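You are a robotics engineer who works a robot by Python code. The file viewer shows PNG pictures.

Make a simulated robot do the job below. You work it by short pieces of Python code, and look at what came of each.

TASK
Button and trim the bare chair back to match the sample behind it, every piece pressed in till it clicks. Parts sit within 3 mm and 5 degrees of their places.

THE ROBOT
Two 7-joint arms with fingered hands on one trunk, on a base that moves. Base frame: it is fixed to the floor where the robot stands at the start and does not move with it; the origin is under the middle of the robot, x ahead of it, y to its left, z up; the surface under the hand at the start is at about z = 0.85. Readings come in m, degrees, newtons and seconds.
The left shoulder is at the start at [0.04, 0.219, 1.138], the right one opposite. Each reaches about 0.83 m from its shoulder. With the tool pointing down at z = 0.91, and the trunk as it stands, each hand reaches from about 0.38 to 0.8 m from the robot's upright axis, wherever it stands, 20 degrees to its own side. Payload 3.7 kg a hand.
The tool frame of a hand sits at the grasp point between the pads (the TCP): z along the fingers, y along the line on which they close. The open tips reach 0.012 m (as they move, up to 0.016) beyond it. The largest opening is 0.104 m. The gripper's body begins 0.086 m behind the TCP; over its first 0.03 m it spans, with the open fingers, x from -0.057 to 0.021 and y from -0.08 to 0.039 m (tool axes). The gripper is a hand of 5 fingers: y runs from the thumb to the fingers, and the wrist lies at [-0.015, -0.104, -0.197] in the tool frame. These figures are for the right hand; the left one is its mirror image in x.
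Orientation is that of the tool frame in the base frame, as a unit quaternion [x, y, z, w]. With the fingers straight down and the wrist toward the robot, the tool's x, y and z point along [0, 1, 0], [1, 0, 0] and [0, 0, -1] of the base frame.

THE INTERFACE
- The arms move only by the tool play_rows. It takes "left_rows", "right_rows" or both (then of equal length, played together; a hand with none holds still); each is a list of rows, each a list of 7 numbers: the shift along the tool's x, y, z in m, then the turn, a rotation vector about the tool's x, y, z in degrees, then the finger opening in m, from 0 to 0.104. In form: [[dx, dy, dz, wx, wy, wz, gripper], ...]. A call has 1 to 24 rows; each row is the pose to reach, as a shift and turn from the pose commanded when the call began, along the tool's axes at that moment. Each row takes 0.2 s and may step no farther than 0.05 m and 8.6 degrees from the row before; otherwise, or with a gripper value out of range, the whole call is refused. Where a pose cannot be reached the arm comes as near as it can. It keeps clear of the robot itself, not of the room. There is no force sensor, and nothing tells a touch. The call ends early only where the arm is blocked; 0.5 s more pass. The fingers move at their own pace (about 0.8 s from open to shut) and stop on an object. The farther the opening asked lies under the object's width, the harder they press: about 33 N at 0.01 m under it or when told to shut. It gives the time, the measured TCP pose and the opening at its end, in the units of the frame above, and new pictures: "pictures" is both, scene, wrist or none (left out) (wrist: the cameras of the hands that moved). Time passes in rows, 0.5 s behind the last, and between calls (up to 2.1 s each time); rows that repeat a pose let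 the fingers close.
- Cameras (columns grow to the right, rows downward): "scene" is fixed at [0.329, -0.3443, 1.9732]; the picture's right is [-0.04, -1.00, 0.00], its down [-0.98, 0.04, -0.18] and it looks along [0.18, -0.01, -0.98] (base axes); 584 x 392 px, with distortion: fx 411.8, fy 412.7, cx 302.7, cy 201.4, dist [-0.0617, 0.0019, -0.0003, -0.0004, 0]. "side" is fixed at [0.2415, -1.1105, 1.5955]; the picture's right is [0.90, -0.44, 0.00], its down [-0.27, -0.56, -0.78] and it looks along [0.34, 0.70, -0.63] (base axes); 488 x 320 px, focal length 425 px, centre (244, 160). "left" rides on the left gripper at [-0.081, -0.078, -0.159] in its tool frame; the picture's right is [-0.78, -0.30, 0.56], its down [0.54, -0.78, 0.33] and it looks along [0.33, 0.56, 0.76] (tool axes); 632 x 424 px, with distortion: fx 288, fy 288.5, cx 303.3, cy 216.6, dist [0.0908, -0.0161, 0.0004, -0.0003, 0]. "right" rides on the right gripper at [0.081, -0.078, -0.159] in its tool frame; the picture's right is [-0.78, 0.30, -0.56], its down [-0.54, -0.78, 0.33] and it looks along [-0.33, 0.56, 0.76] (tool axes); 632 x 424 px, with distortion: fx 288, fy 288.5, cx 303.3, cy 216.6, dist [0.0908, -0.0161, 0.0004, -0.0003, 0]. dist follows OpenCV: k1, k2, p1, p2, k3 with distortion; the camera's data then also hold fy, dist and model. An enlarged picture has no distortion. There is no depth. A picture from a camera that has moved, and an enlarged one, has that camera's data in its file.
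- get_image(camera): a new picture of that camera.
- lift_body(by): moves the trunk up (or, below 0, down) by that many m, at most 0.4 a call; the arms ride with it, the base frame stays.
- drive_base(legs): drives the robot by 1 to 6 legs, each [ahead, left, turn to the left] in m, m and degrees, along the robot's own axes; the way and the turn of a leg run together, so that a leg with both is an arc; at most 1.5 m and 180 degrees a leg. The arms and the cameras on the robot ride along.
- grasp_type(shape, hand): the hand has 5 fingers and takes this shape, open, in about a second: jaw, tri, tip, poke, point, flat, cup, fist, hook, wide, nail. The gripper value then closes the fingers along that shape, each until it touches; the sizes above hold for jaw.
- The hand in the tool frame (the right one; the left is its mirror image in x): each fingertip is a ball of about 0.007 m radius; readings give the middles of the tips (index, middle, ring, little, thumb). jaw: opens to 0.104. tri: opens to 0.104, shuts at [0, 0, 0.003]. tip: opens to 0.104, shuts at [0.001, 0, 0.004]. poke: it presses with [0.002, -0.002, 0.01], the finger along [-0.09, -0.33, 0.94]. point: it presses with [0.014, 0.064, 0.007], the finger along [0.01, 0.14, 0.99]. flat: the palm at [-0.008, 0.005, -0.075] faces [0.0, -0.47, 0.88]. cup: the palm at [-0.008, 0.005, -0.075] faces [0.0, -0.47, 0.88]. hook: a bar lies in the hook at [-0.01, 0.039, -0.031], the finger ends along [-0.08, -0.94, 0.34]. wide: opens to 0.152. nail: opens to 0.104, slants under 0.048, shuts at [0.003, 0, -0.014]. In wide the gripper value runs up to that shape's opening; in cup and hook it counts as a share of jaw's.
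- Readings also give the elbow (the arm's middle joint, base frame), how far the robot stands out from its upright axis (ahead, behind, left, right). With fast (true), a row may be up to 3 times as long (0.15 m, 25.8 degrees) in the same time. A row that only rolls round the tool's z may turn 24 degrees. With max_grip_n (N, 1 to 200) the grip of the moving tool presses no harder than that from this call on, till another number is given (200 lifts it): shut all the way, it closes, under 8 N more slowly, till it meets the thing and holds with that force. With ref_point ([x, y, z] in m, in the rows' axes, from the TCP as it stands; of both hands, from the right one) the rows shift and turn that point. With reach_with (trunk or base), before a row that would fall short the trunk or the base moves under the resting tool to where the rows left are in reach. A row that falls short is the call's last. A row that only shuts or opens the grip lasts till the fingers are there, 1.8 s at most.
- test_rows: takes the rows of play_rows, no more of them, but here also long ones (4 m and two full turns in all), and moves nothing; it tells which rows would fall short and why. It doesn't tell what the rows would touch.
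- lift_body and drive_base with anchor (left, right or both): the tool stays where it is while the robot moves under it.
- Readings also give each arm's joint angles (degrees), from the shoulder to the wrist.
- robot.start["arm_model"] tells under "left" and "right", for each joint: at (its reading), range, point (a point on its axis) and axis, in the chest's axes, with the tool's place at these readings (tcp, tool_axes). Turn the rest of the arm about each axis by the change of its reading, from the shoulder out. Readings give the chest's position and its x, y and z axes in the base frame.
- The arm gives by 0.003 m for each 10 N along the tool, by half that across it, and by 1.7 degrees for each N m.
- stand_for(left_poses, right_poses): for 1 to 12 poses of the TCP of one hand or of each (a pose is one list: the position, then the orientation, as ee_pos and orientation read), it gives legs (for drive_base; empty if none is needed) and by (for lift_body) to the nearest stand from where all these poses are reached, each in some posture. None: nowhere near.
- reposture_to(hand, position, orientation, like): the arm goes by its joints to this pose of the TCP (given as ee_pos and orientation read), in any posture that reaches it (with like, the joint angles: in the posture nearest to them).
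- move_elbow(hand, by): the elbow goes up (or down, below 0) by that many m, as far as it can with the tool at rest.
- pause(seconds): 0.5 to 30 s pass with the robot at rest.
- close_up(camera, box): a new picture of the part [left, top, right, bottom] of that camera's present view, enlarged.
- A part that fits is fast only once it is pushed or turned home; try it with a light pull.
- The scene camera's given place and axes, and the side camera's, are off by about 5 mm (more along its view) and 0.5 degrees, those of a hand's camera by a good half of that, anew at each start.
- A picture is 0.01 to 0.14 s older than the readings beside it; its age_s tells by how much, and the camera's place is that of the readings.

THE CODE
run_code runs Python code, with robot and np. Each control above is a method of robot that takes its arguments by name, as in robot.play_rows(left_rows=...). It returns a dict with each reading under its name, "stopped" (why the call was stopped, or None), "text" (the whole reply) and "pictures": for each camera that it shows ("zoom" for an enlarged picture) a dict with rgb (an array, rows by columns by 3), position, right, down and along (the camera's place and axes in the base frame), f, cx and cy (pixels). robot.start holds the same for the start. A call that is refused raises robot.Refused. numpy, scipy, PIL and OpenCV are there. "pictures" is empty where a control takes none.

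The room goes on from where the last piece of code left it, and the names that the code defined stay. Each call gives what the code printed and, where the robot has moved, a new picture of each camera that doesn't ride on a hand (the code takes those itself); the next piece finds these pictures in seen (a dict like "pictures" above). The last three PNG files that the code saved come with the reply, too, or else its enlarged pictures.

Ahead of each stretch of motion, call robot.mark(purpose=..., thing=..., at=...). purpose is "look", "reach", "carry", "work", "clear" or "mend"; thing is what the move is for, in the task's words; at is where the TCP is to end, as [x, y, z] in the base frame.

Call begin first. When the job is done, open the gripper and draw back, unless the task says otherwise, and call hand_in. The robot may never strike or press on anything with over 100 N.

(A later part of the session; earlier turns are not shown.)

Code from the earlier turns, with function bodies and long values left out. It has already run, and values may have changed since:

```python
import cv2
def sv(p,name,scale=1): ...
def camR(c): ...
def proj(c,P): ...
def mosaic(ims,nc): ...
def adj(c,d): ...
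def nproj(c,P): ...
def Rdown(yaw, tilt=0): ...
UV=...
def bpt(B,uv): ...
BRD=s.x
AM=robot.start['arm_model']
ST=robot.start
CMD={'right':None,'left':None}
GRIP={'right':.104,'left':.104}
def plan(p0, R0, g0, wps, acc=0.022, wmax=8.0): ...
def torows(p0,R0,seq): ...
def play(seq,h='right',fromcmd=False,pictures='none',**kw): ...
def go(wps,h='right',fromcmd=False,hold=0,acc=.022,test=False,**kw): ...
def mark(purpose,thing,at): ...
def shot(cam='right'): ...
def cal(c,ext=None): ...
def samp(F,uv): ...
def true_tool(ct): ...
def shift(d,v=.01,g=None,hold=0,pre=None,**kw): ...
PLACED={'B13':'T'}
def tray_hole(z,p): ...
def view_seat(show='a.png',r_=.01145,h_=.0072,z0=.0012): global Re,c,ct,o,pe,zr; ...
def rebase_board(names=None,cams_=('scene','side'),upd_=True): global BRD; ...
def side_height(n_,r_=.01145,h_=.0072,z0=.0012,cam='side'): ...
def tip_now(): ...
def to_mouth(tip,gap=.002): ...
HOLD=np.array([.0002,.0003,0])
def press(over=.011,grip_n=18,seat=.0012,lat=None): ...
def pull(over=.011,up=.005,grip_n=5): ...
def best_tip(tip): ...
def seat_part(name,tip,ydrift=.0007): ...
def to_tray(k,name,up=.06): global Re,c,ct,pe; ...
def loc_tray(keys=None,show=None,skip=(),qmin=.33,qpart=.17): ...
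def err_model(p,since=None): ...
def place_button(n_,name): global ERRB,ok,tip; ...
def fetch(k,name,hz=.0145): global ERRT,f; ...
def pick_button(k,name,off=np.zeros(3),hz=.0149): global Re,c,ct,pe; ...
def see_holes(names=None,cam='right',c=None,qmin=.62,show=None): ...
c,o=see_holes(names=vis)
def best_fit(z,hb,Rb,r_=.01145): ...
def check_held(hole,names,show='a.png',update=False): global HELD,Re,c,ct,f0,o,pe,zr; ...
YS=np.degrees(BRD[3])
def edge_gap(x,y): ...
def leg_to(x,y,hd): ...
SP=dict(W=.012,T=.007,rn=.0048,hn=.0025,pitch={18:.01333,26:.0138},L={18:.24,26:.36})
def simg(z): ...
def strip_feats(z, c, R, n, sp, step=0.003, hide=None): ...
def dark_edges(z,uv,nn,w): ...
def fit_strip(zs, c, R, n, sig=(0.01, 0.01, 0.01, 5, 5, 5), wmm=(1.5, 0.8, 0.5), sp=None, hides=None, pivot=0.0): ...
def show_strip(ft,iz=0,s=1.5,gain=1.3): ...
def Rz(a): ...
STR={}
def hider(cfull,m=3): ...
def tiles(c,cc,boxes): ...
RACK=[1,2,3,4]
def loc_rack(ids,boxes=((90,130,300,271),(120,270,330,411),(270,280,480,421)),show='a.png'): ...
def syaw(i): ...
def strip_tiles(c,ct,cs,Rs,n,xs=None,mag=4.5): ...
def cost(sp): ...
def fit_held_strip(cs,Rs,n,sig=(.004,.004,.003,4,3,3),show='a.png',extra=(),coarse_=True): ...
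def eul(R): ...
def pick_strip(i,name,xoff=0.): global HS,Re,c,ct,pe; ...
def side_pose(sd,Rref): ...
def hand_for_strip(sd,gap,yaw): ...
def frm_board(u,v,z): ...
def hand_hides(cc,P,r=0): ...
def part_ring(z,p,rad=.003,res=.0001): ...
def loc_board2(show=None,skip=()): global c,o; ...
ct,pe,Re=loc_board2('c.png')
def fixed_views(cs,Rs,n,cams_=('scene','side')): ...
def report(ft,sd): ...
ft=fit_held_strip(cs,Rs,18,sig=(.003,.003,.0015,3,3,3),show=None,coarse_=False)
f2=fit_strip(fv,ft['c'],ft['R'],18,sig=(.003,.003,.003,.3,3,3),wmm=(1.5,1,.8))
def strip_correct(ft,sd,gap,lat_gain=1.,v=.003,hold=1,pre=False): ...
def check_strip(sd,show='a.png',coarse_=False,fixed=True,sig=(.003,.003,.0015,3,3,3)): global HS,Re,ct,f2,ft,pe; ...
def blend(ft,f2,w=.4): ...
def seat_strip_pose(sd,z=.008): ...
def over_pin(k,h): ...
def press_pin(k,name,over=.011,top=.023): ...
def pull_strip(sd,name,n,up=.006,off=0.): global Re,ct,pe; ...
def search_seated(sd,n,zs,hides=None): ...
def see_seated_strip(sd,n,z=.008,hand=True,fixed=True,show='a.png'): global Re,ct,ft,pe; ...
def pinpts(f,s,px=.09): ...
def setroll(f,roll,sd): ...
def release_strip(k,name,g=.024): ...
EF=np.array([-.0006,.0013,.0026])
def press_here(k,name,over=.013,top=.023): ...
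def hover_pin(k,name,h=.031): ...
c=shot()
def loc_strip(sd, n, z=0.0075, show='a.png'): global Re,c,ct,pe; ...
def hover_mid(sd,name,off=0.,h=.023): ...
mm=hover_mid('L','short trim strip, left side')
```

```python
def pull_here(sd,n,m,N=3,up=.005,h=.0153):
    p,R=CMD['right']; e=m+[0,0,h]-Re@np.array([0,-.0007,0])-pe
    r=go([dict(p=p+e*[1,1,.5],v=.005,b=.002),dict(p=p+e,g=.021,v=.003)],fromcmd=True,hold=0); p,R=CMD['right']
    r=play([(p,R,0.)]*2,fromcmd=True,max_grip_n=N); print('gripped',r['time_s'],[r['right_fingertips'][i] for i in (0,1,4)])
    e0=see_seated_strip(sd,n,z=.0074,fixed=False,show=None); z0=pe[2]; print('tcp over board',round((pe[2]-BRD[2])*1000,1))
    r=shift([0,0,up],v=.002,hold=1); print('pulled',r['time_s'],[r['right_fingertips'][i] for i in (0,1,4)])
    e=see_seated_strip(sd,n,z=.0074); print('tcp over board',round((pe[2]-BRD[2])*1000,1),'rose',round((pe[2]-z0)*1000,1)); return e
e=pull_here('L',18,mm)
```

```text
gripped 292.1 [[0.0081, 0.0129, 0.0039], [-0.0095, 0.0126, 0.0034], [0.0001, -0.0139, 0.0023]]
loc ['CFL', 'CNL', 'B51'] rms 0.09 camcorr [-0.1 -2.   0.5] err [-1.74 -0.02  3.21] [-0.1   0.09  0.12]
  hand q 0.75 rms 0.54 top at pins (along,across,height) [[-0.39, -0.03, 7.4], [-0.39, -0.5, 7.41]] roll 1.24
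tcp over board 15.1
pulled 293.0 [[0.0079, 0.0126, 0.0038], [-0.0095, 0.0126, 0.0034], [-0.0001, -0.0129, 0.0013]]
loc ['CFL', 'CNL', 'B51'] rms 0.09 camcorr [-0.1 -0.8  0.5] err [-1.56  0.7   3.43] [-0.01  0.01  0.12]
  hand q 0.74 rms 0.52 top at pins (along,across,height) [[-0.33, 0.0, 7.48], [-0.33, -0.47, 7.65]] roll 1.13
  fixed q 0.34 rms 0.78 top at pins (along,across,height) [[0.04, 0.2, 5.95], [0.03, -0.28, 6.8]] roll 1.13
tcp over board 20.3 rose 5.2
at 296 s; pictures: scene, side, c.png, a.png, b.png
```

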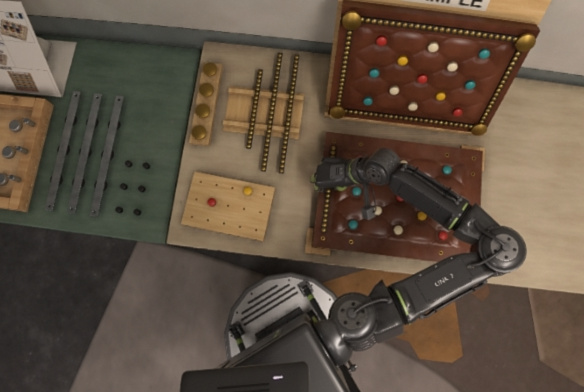

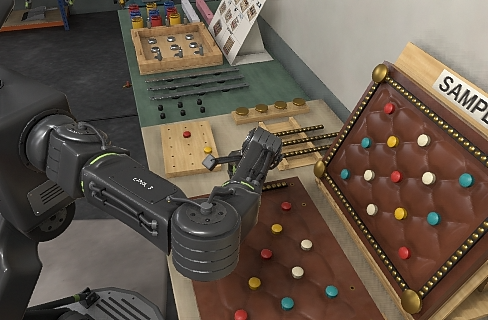

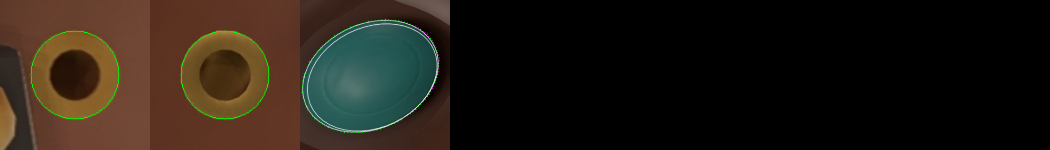

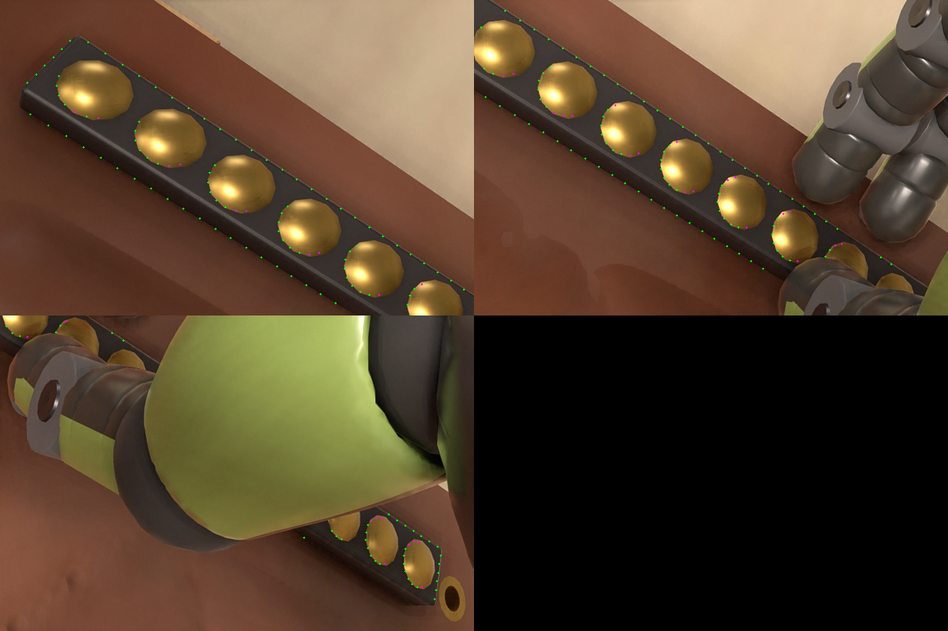

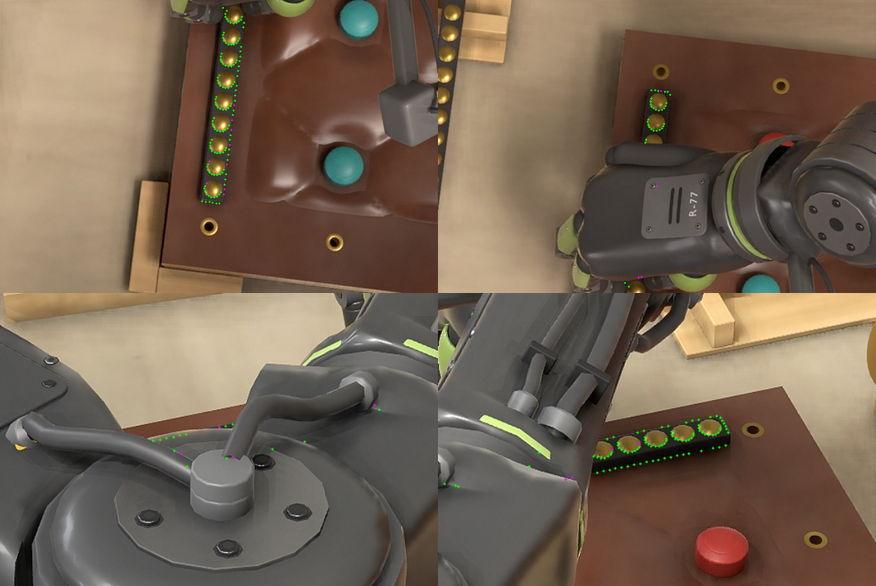

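```python
PLACED['LN']='S'; PLACED['LF']='S'
for i in (2,3,4): print(i,STR[i][0].round(4),syaw(i),STR[i][2])
print(frm_board(.04,.33,.96))
print(ST['right_joint angles'])
```

```text
2 [ 0.8091 -0.2265  0.8746] -8.953403653753956 18
3 [ 0.8012 -0.2759  0.8746] -8.980049190039091 26
4 [ 0.7934 -0.3252  0.8746] -8.978788684282636 26
[ 0.6245041  -0.29819265  0.96      ]
[65.1, 100.3, -74.5, 121.2, 112.7, -49.3, -42.5]
at 296 s; pictures: none, as the robot has not moved
```

```python
def reach_strip(i,name,xoff=0.,vias=(),rise=.945):
    cs,Rs,n=STR[i]; R=Rdown(syaw(i)+90); p,R0=CMD['right']; tgt=cs+Rs@[xoff,0,0]-R@HOLD
    up=p.copy(); up[2]=rise
    wps=[dict(p=p+[0,0,.004],g=.027,v=.004,b=.002),dict(p=up,v=.02,b=.015)]+[dict(v) for v in vias]+[dict(p=tgt+[0,0,.062],R=R,v=.048,b=.025),dict(p=tgt+[0,0,.026]-[0,0,.001],v=.012)]
    mark('reach',name,tgt+[0,0,.026])
    seq=plan(p,R0,GRIP['right'],wps); print(len(seq))
    t=robot.test_rows(right_rows=torows(p,R0,seq[::max(1,int(np.ceil(len(seq)/23)))]+[seq[-1]]))['text']
    if not t.startswith('every'): print(t); raise RuntimeError('reach')
    r=go(wps,fromcmd=True,hold=1,max_grip_n=12); print('t',r['time_s'],r['right_joint angles'])
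reach_strip(2,'short trim strip, right side',vias=[dict(p=frm_board(.04,.31,.95),v=.048,b=.05)])
c,ct,pe,Re=loc_rack(RACK)
```

```text
12
t 299.7 [79.6, 37.8, -73.0, 44.0, 105.3, -67.0, -52.7]
rack pts 513 inl 0.89 camcorr [ 0.7 -0.2  0.1] [0.01 0.01 0.02] err mm [-1.35  2.36 -1.4 ] deg [ 0.11  0.15 -0.2 ] read [-0.3 -0.5 -1.5]
at 300 s; pictures: scene, side, a.png
```

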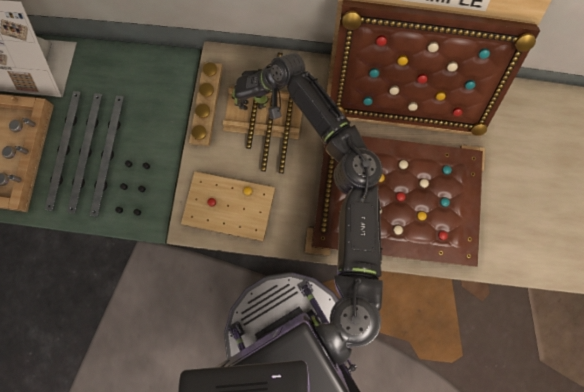

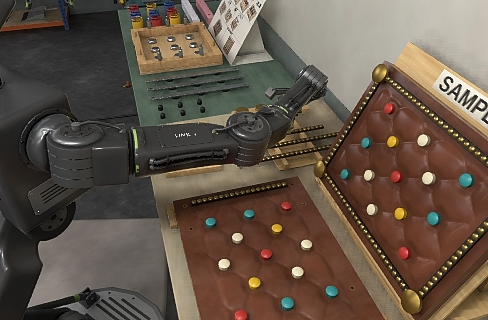

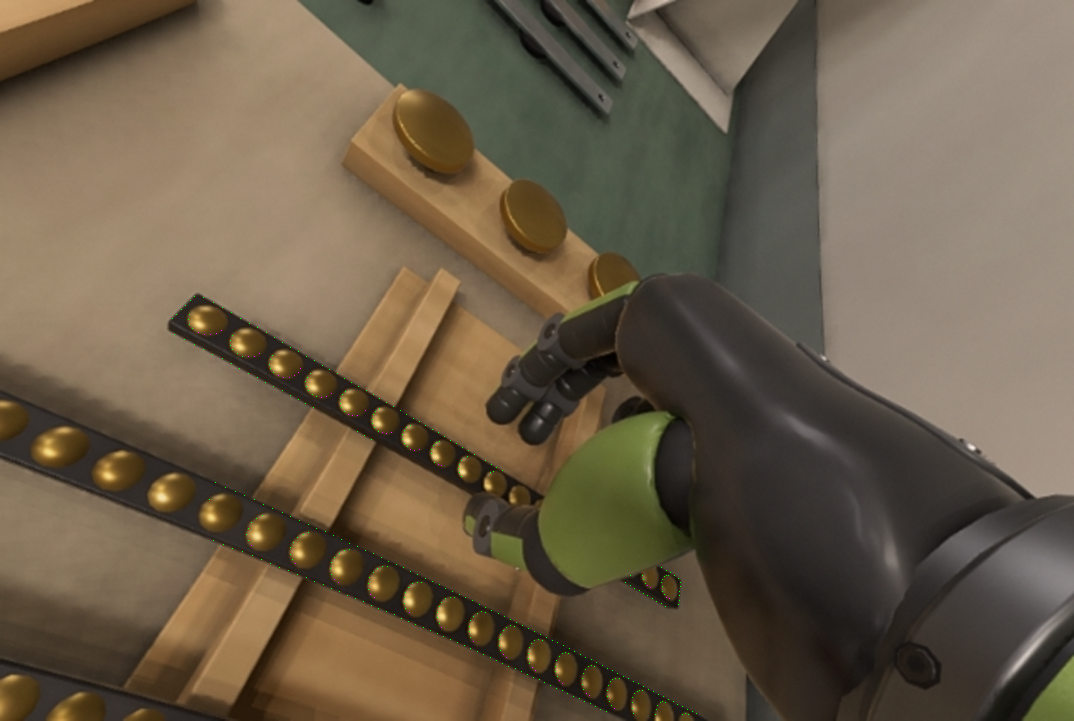

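```python
_=rebase_board()
sv_=(ft,)
e=see_seated_strip('L',18,z=.007,hand=False)
ft=pick_strip(2,'short trim strip, right side')
```

```text
board n 12 shift from start mm [-1.89  0.16] deg -0.135 rms mm 0.17
  fixed q 0.69 rms 0.61 top at pins (along,across,height) [[-0.12, 0.28, 6.55], [-0.12, -0.18, 6.69]] roll 0.0
to go [  1.35  -2.36 -18.1 ]
closed 302.0 [[0.0087, 0.013, 0.0035], [-0.0078, 0.012, 0.0045], [-0.0247, -0.0071, -0.0591], [-0.0364, -0.0074, -0.0651], [0.0001, -0.0109, 0.0033]]
rack pts 322 inl 0.80 camcorr [ 0.8  0.1 -0.1] [-0.04  0.05 -0.06] err mm [-0.33  1.27  0.65] deg [0.02 0.31 0.13] read [ 0.1  1.  -2.3]
in hand [1.55 1.   7.34] moved [-0.2  -0.25  0.22] rpy [ 0.45  0.03 -0.46] q 0.77 0.55
at 302 s; pictures: scene, side, b.png, a.png
```

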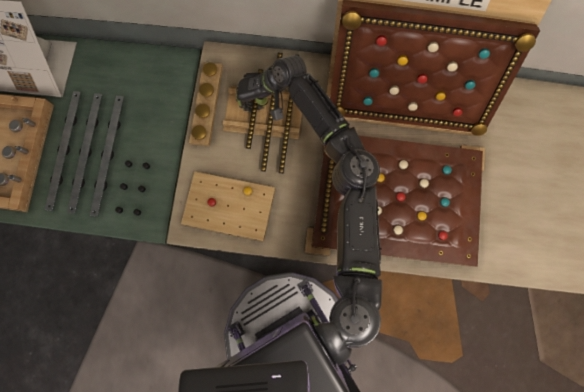

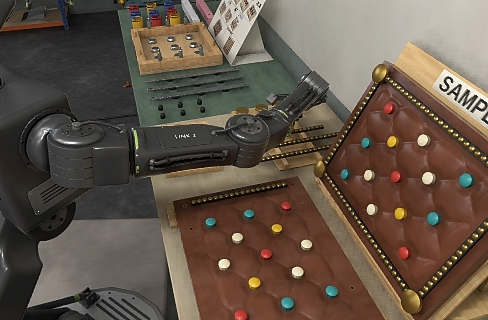

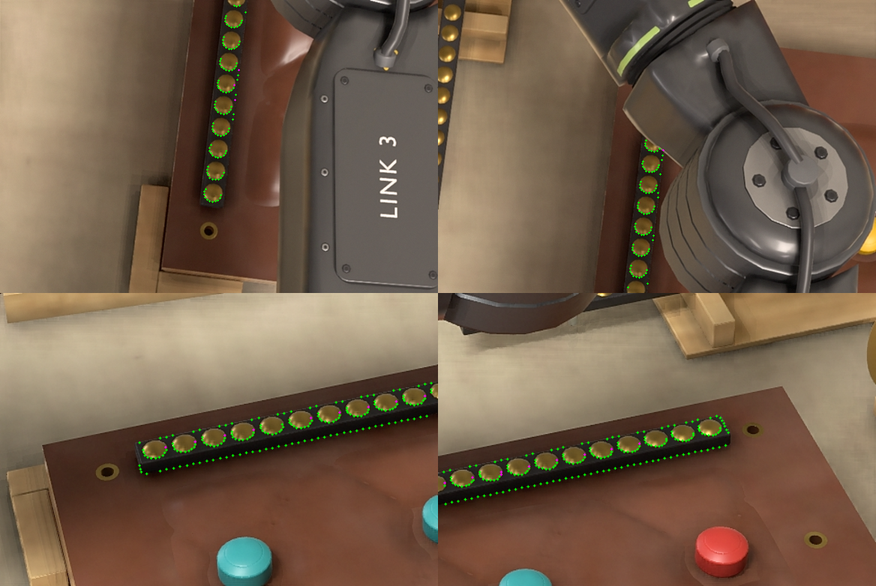

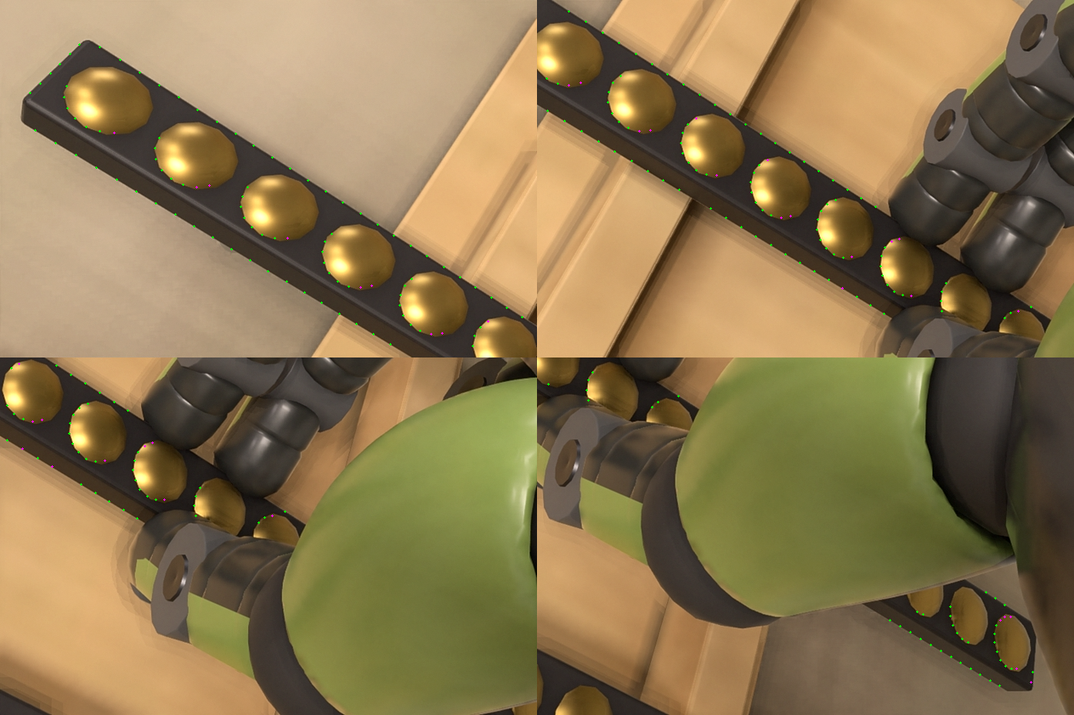

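```python
def testseq(seq,p,R):
    k=max(1,int(np.ceil(len(seq)/23))); t=robot.test_rows(right_rows=torows(p,R,seq[k-1::k]+[seq[-1]]))['text']
    if not t.startswith('every'): print(t); raise RuntimeError('reach')
p,R=CMD['right']; pt,Rt_=hand_for_strip('R',.006,YS+90); EF=np.array([0,0,.002])
wps=[dict(p=p+[0,0,.012],v=.007,b=.004),dict(p=p+[0,0,.075],v=.03,b=.03),dict(p=frm_board(.04,.33,.962),v=.048,b=.05),dict(p=pt+[0,0,.034]-EF,R=Rt_,v=.048,b=.03),dict(p=pt-EF,v=.012)]
seq=plan(p,R,0.,wps,acc=.016); print(len(seq),pt); testseq(seq,p,R)
mark('carry','short trim strip, right side',pt)
r=go(wps,fromcmd=True,acc=.016,hold=2); print(r['time_s'],r['right_joint angles'],r['right_fingertips'])
check_strip('R',coarse_=True,sig=(.003,.003,.0015,1,3,3))
```

```text
21 [ 0.5023466  -0.81108822  0.92077429]
307.8 [83.4, 120.1, -94.0, 65.2, 131.4, -94.5, -108.7] [[0.0074, 0.0122, 0.0044], [-0.0106, 0.011, 0.0041], [-0.0245, -0.005, -0.066], [-0.0376, -0.0053, -0.0705], [0.0003, -0.012, 0.0035]]
loc ['CFL', 'CNR', 'FL', 'NR', 'RF', 'RN', 'B11', 'B21', 'B31', 'B32', 'B41', 'B42', 'B52', 'B53'] rms 1.64 camcorr [-0.7 -0.4 -1.7] err [0.6  0.65 0.27] [-0.14 -0.01 -0.23]
moved in hand [ 0.99 -0.67 -0.04] [ 0.41 -0.   -2.02]
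 q 0.61 rms 0.58 rpy [ 0.27 -0.04 -2.25] tips-holes (along,across,up) [[1.56, 3.67, 4.17], [1.42, -3.39, 4.28]]
 q 0.56 rms 0.70 rpy [ 0.27 -0.06 -1.88] tips-holes (along,across,up) [[2.22, 3.47, 4.22], [2.13, -2.45, 4.4]]
at 308 s; pictures: scene, side, c.png, a.png, b.png
```

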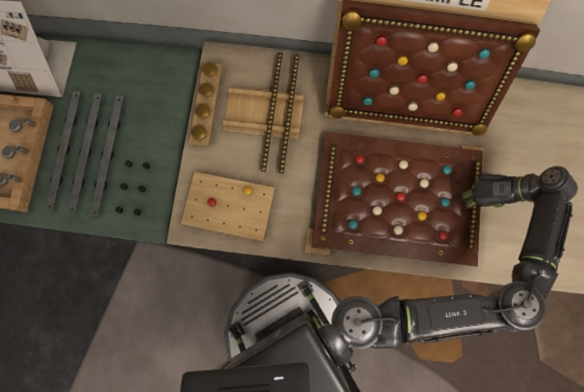

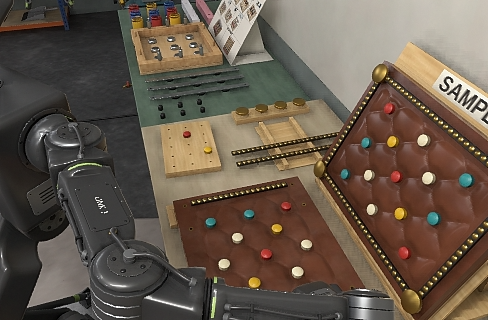

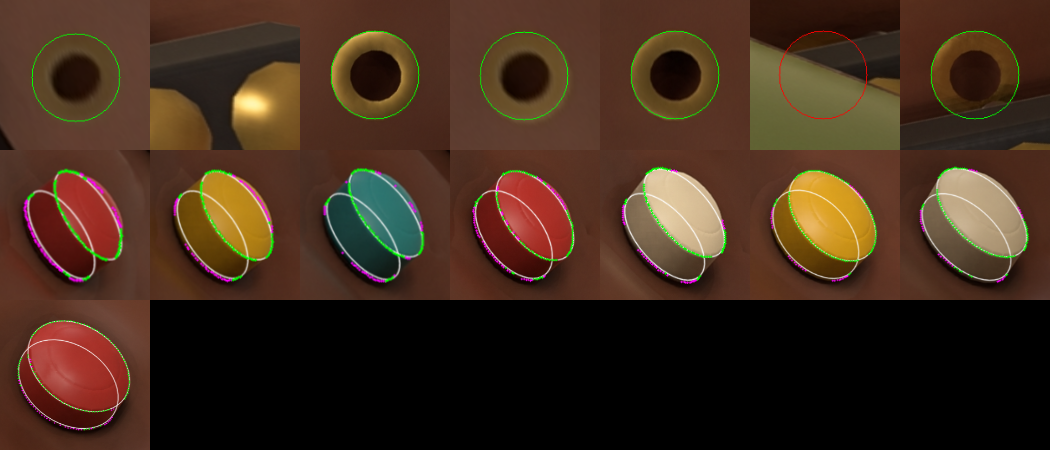

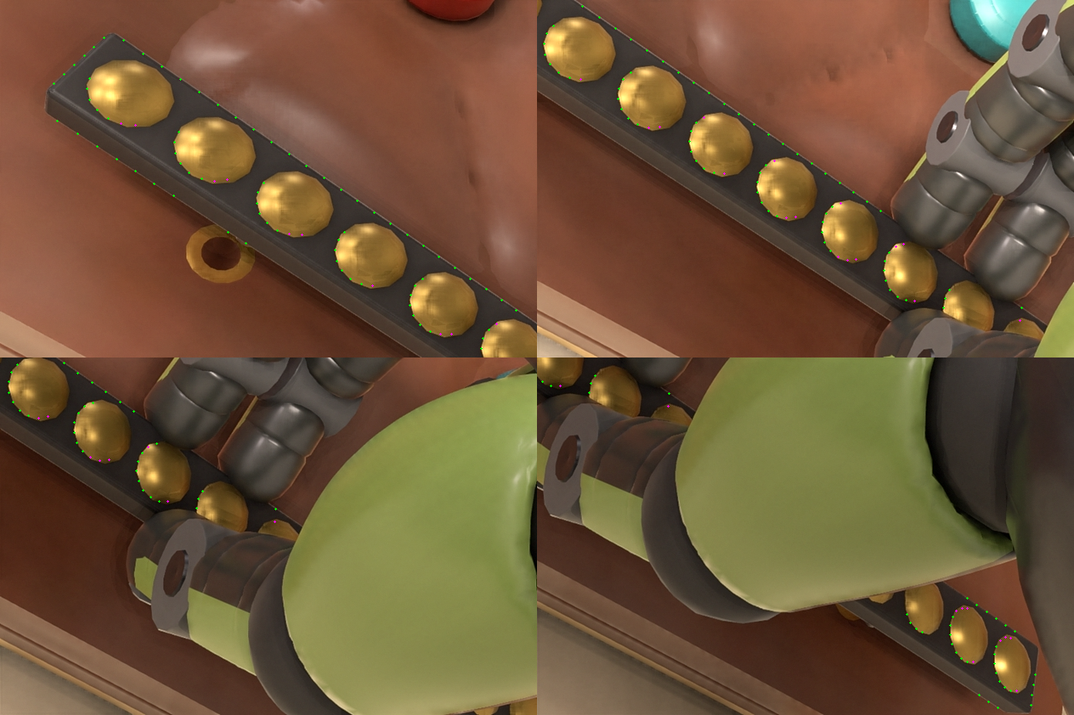

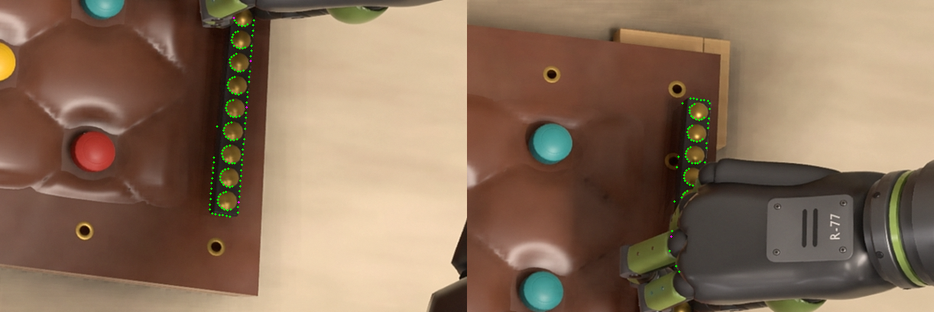

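```python
def check_strip(sd,show='a.png',coarse_=False,fixed=True,sig=(.003,.003,.0015,.7,3,3),skip=()):
    global ct,pe,Re,ft,HS,f2
    ct,pe,Re=loc_board2('c.png',skip=skip); cs,Rs=pe+Re@HS['c'],Re@HS['R']; n=HS['n']
    ft=fit_held_strip(cs,Rs,n,sig=sig,show=show,coarse_=coarse_)
    print('moved in hand',(Rs.T@(ft['c']-cs)*1000).round(2),eul(Rs.T@ft['R'])); out=report(ft,sd); HS.update(c=Re.T@(ft['c']-pe),R=Re.T@ft['R'])
    if fixed:
        f2=fit_strip(fixed_views(ft['c'],ft['R'],n),ft['c'],ft['R'],n,sig=(.003,.003,.0008,.1,1,3),wmm=(1.5,1,.8)); report(f2,sd)
        sv(mosaic([cv2.resize(show_strip(f2,j,1.),(584,391)) for j in range(len(f2['dat']))],2),'b.png',.8)
    return out
check_strip('R',skip=('RF','CFR'),show=None)
print({k:(((nproj(ct,bpt(BRD,UV[k]))[0]-o[k])*((bpt(BRD,UV[k])-ct['position'])@camR(ct))[2])*1000).round(2).tolist() for k in o})
```

```text
loc ['CNR', 'FL', 'NR', 'RN', 'B11', 'B21', 'B31', 'B32', 'B41', 'B42', 'B52', 'B53'] rms 1.08 camcorr [-0.  -0.4 -1.3] err [0.77 0.57 0.29] [-0.18  0.18 -0.21]
moved in hand [ 0.    0.01 -0.  ] [ 0.16 -0.   -0.  ]
 q 0.60 rms 0.58 rpy [ 0.35  0.14 -2.23] tips-holes (along,across,up) [[1.67, 3.62, 4.47], [1.53, -3.38, 4.03]]
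 q 0.56 rms 0.67 rpy [ 0.35  0.01 -1.91] tips-holes (along,across,up) [[2.22, 3.53, 4.29], [2.12, -2.48, 4.27]]
{'CNR': [-0.01, -0.0], 'FL': [0.52, -0.34], 'NR': [0.03, -0.15], 'RN': [0.02, 0.02], 'B11': [-0.03, 0.04], 'B21': [-0.13, 0.08], 'B31': [0.06, -0.01], 'B32': [-0.15, 0.18], 'B41': [-0.08, 0.02], 'B42': [-0.21, 0.26], 'B52': [-0.14, 0.14], 'B53': [-0.09, 0.33]}
at 308 s; pictures: c.png, b.png
```

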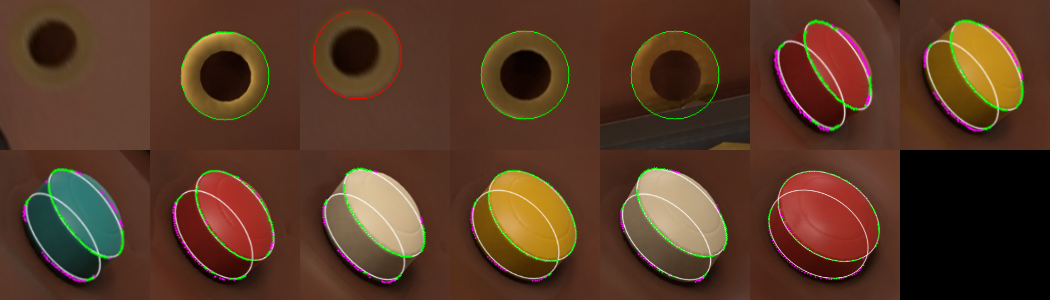

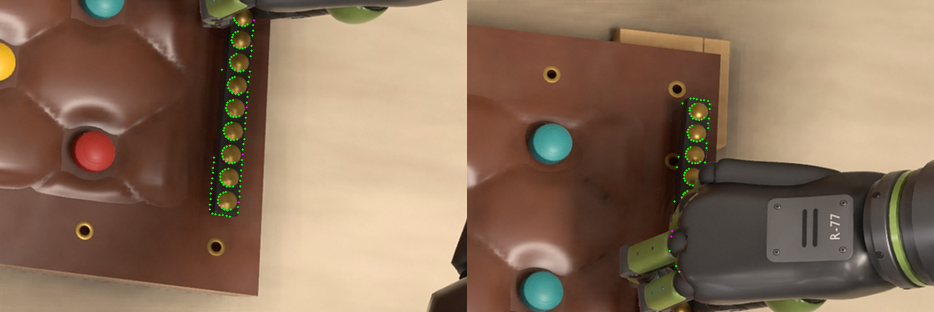

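```python
strip_correct(blend(ft,f2,.5),'R',.0018)
check_strip('R',skip=('RF','CFR','FL','CFL'))
```

```text
t 309.0
loc ['CNR', 'NR', 'RN', 'B11', 'B21', 'B31', 'B32', 'B41', 'B42', 'B52', 'B53'] rms 0.75 camcorr [ 0.1 -0.7 -0.9] err [0.67 0.6  2.  ] [ 0.1   0.33 -0.25]
moved in hand [ 0.08 -0.05  0.08] [0.12 0.02 0.24]
 q 0.61 rms 0.57 rpy [0.74 0.29 0.04] tips-holes (along,across,up) [[-0.39, -0.16, 4.03], [-0.4, -0.03, 3.13]]
 q 0.58 rms 0.68 rpy [0.74 0.11 0.35] tips-holes (along,across,up) [[0.27, -0.18, 3.79], [0.26, 0.92, 3.44]]
at 309 s; pictures: scene, side, c.png, a.png, b.png
```

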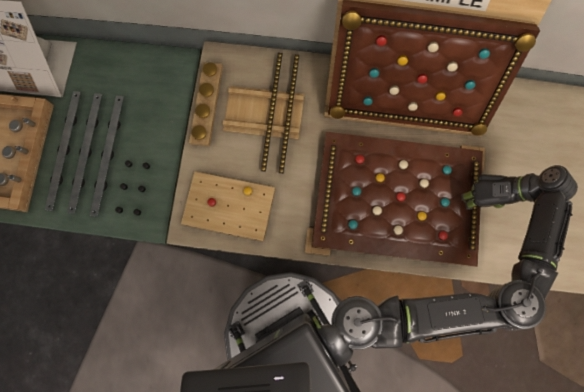

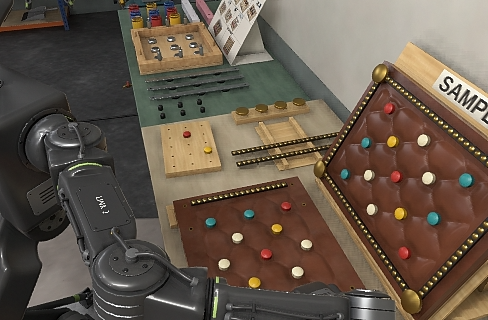

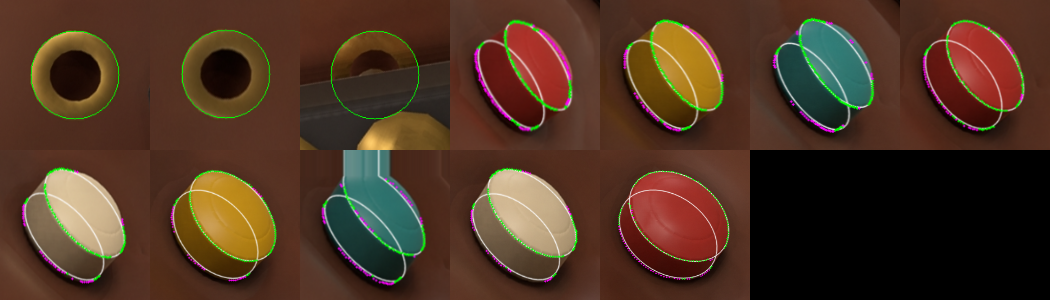

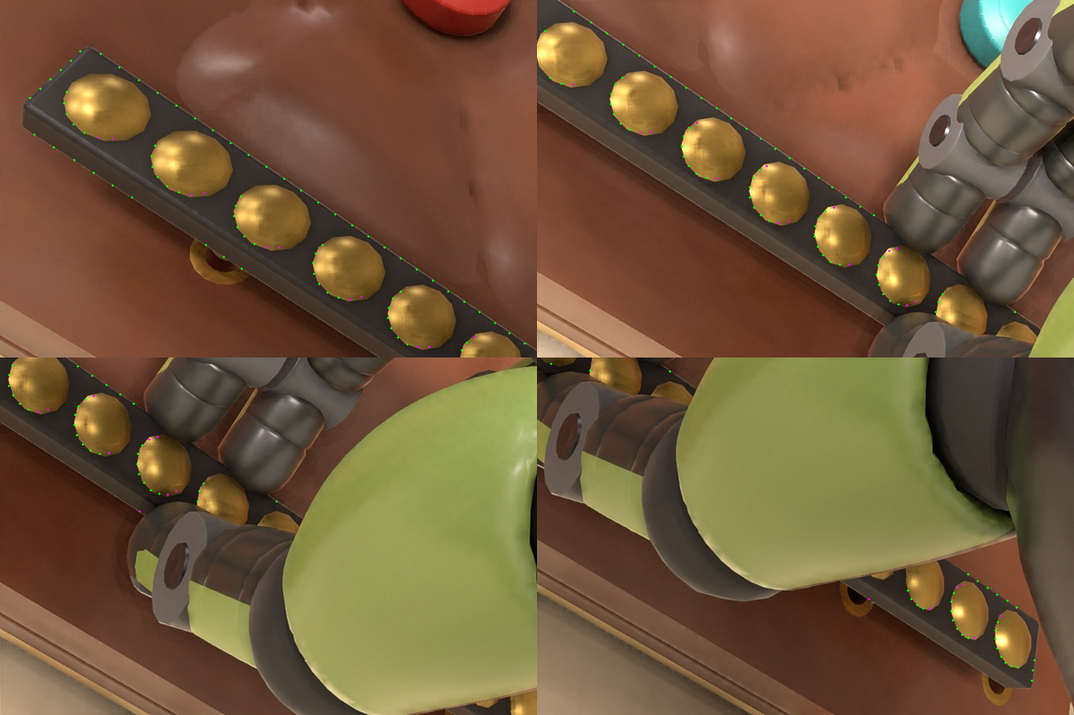

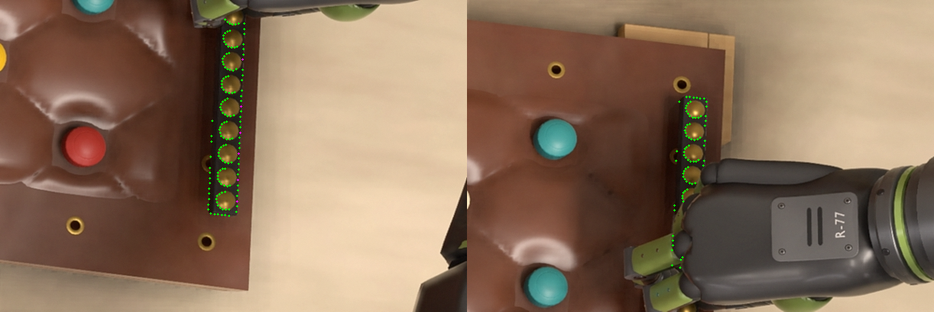

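```python
m,Rt,_=side_pose('R',ft['R'])
d=Rt@np.array([0,-.0001,0])+[0,0,-.0125]
mark('carry','short trim strip, right side',pe+d)
r=shift(d,v=.003,hold=1); print(r['time_s'])
check_strip('R',skip=('RF','CFR','FL','CFL','RN')); print('tcp over board',(pe[2]-BRD[2])*1000)
```

```text
310.3
loc ['CNR', 'NR', 'B11', 'B21', 'B31', 'B32', 'B41', 'B42', 'B52', 'B53'] rms 0.74 camcorr [ 0.2  1.2 -0.1] err [0.28 1.25 2.76] [ 0.2   0.42 -0.35]
moved in hand [ 0.24  0.07 -0.02] [ 0.05 -0.47  0.34]
 q 0.57 rms 0.56 rpy [ 0.87 -0.09  0.28] tips-holes (along,across,up) [[-0.53, 0.07, -8.32], [-0.54, 0.94, -8.04]]
 q 0.48 rms 0.65 rpy [ 0.87 -0.39  0.49] tips-holes (along,across,up) [[0.25, 0.03, -8.7], [0.24, 1.58, -7.49]]
tcp over board 17.743635234412025
at 310 s; pictures: scene, side, c.png, a.png, b.png
```

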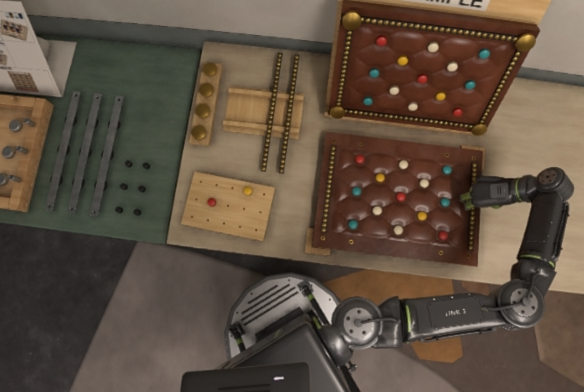

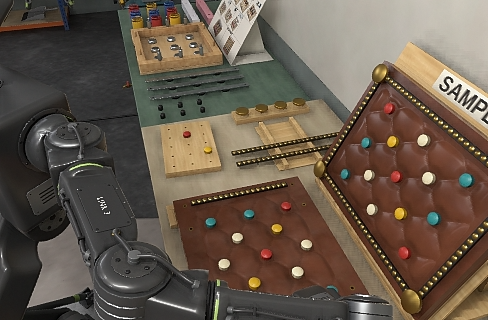

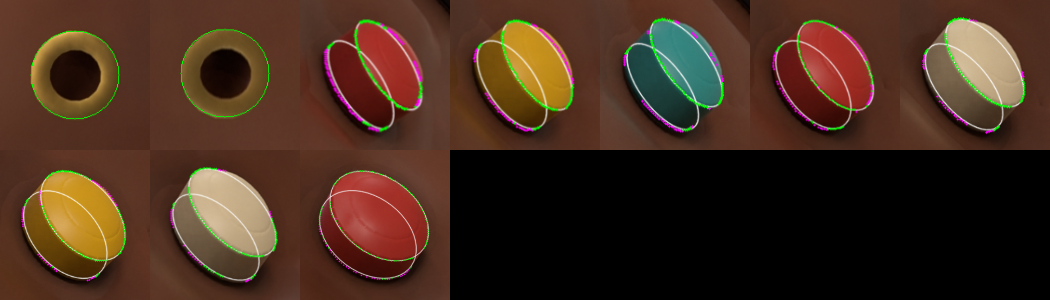

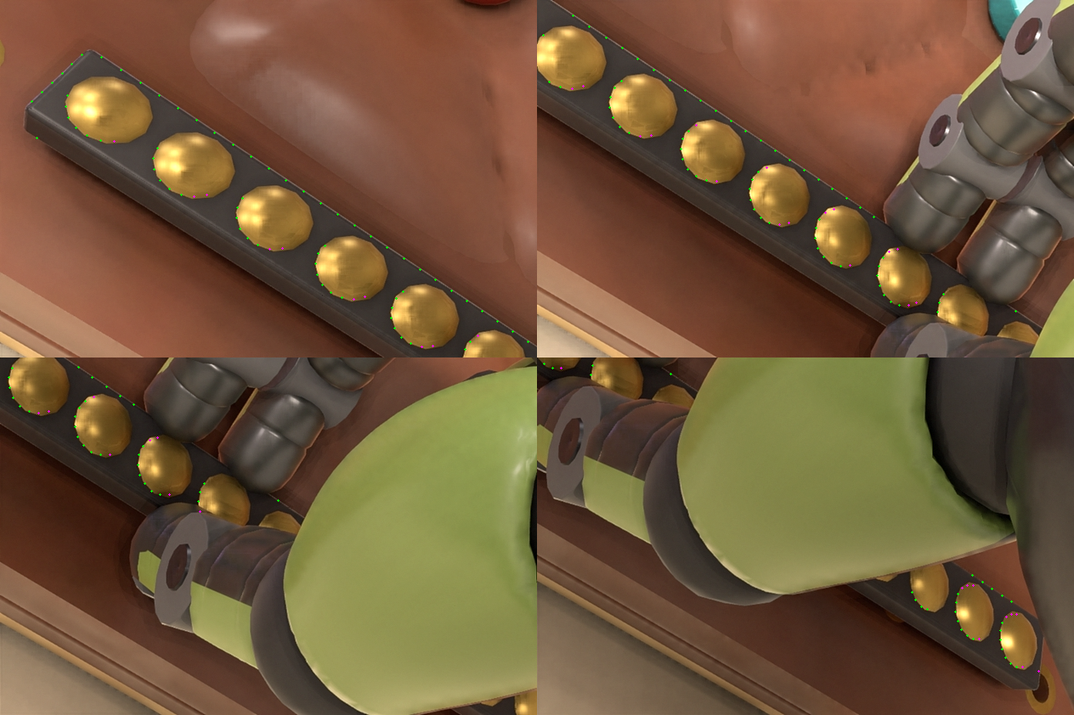

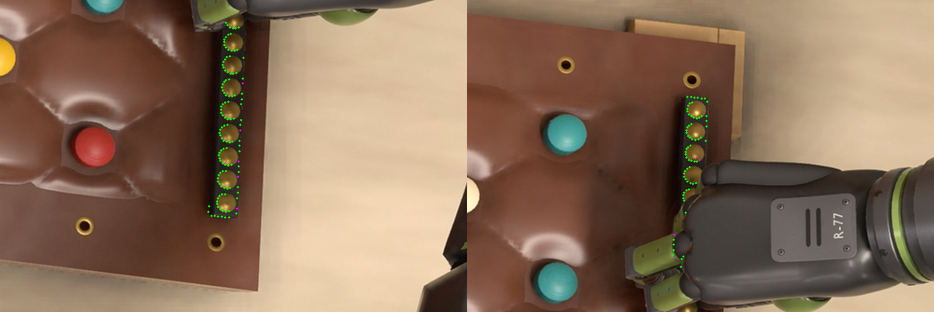

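```python
print(AM['right']['range'])
EF=np.array([.0003,.0008,.002])
p,R=CMD['right']
for k in ('RN','RF'):
    print(k,robot.test_rows(right_rows=torows(p,R,[(over_pin(k,.04),R,0.),(over_pin(k,.01),R,0.)]))['text'][:300])
release_strip('RN','short trim strip, right side: press over near pin')
e=see_seated_strip('R',18); print((pe-bpt(BRD,UV['RN']))*1000,ST['right_joint angles'])
```

```text
[[-66.0, 170.0], [-23.0, 147.0], [-147.0, 147.0], [2.0, 144.0], [-164.0, 164.0], [-115.0, 115.0], [-172.0, 172.0]]
RN every row is in reach
right fingertips at the last pose, as now bent (base frame): [[0.405, -0.783, 0.893], [0.423, -0.786, 0.893], [0.437, -0.802, 0.963], [0.448, -0.804, 0.968], [0.411, -0.808, 0.894]]
RF every row is in reach
right fingertips at the last pose, as now bent (base frame): [[0.583, -0.812, 0.893], [0.601, -0.815, 0.893], [0.614, -0.831, 0.963], [0.626, -0.833, 0.968], [0.588, -0.837, 0.894]]
t 314.0 [[0.0078, 0.0028, 0.0044], [-0.0101, 0.0018, 0.0029], [-0.0257, -0.0071, -0.0628], [-0.036, -0.0077, -0.0679], [0.0002, -0.0021, 0.0012]]
loc ['CFL', 'CNL', 'CNR', 'FL', 'NL', 'NR', 'B11', 'B21', 'B31', 'B41', 'B51', 'B52'] rms 1.87 camcorr [ 0.7 -1.4  0.1] err [1.02 1.17 0.34] [0.04 0.08 0.22]
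  hand q 0.56 rms 0.63 top at pins (along,across,height) [[-0.41, -0.3, 8.12], [-0.41, 0.24, 8.71]] roll 0.33
  fixed q 0.63 rms 0.70 top at pins (along,across,height) [[0.26, 0.1, 8.02], [0.26, 1.2, 8.69]] roll 0.33
[ 0.61125074 -0.62792649 30.352208  ] [84.4, 136.1, -95.0, 82.4, 129.3, -94.5, -110.3]
at 314 s; pictures: scene, side, c.png, a.png, b.png
```

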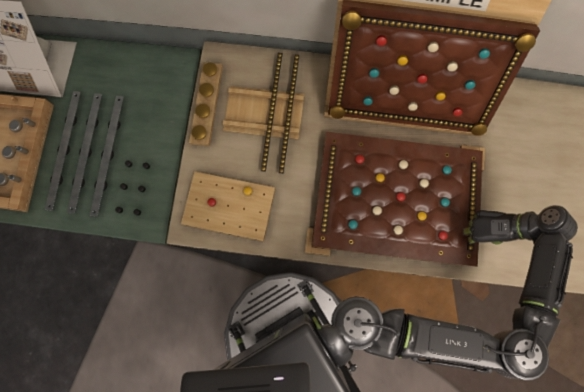

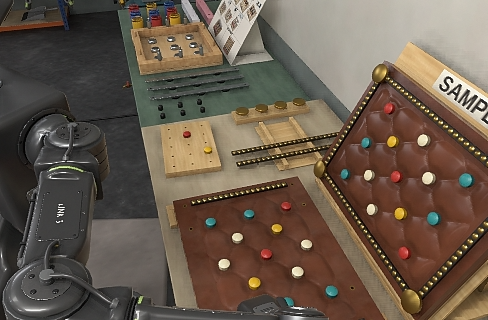

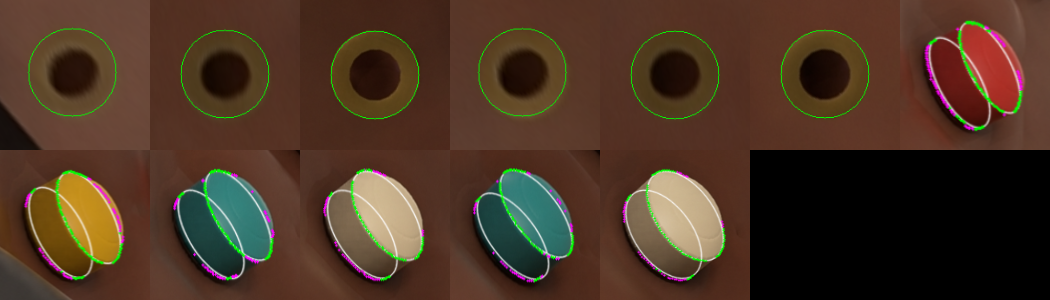

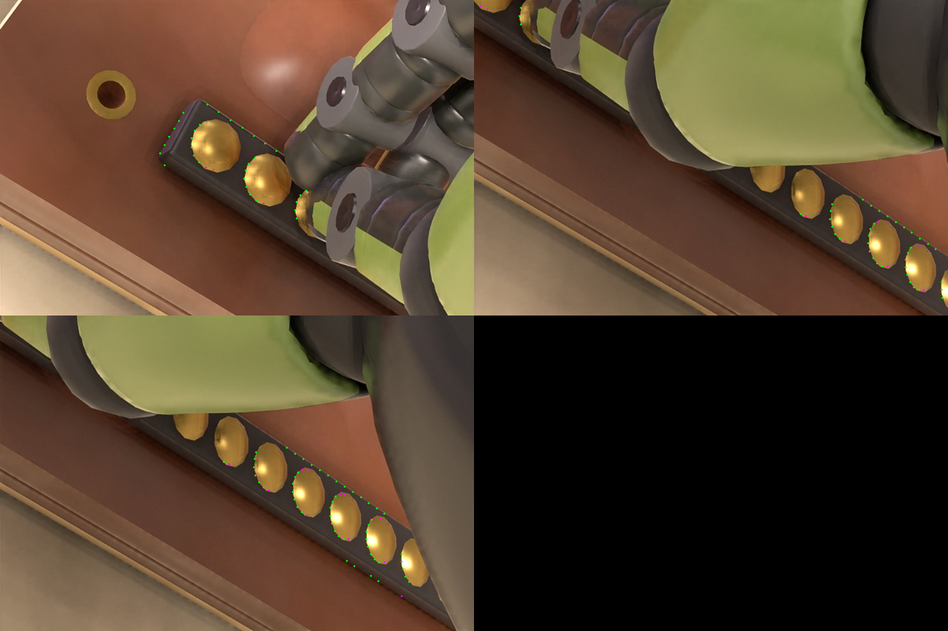

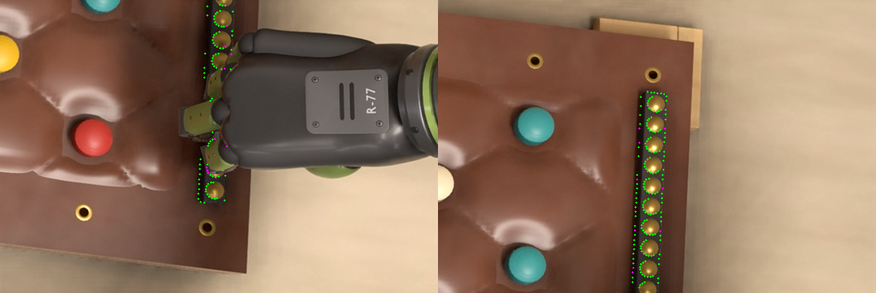

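```python
press_here('RN','short trim strip, right side: press over near pin')
e=see_seated_strip('R',18,z=.0075,show=None); print('tcp',(pe-bpt(BRD,UV['RN']))*1000,'overdrive',(pe-CMD['right'][0])*1000)
hover_pin('RF','short trim strip, right side: press over far pin')
e=see_seated_strip('R',18,z=.0075); print('tcp',(pe-bpt(BRD,UV['RF']))*1000)
```

```text
pressed RN 315.5 [[0.0082, 0.0011, 0.0029], [-0.01, 0.001, 0.003], [-0.0254, -0.0052, -0.0657], [-0.0367, -0.0059, -0.0713], [-0.0014, -0.0029, 0.0013]]
loc ['CFL', 'CNL', 'CNR', 'FL', 'NL', 'NR', 'B11', 'B21', 'B31', 'B41', 'B51', 'B52'] rms 1.91 camcorr [-0.3  0.3 -0.7] err [ 0.73  1.97 13.8 ] [ 0.06 -0.13  0.11]
  hand q 0.68 rms 0.57 top at pins (along,across,height) [[-0.57, -0.36, 6.62], [-0.57, -0.09, 7.88]] roll 0.05
  fixed q 0.65 rms 0.70 top at pins (along,across,height) [[0.08, -0.05, 6.51], [0.08, 1.05, 7.45]] roll 0.04
tcp [-0.40161104 -0.18668402 23.46115913] overdrive [ 0.72831101  1.97330251 13.80347727]
over RF 318.1 [83.5, 97.7, -93.6, 32.6, 130.6, -103.6, -117.8]
loc ['CFL', 'FL', 'B11', 'B12', 'B21', 'B22', 'B31', 'B32', 'B33', 'B42', 'B53'] rms 0.97 camcorr [ 1.  -0.6 -1.2] err [1.51 2.68 1.96] [-0.03 -0.14  0.22]
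  hand q 0.65 rms 0.68 top at pins (along,across,height) [[0.24, -0.31, 6.02], [0.24, -0.02, 7.24]] roll 1.13
  fixed q 0.59 rms 0.72 top at pins (along,across,height) [[0.3, -0.12, 5.62], [0.3, 0.48, 6.35]] roll 1.13
tcp [ 1.09989629  0.88930613 30.96502029]
at 318 s; pictures: scene, side, c.png, a.png, b.png
```

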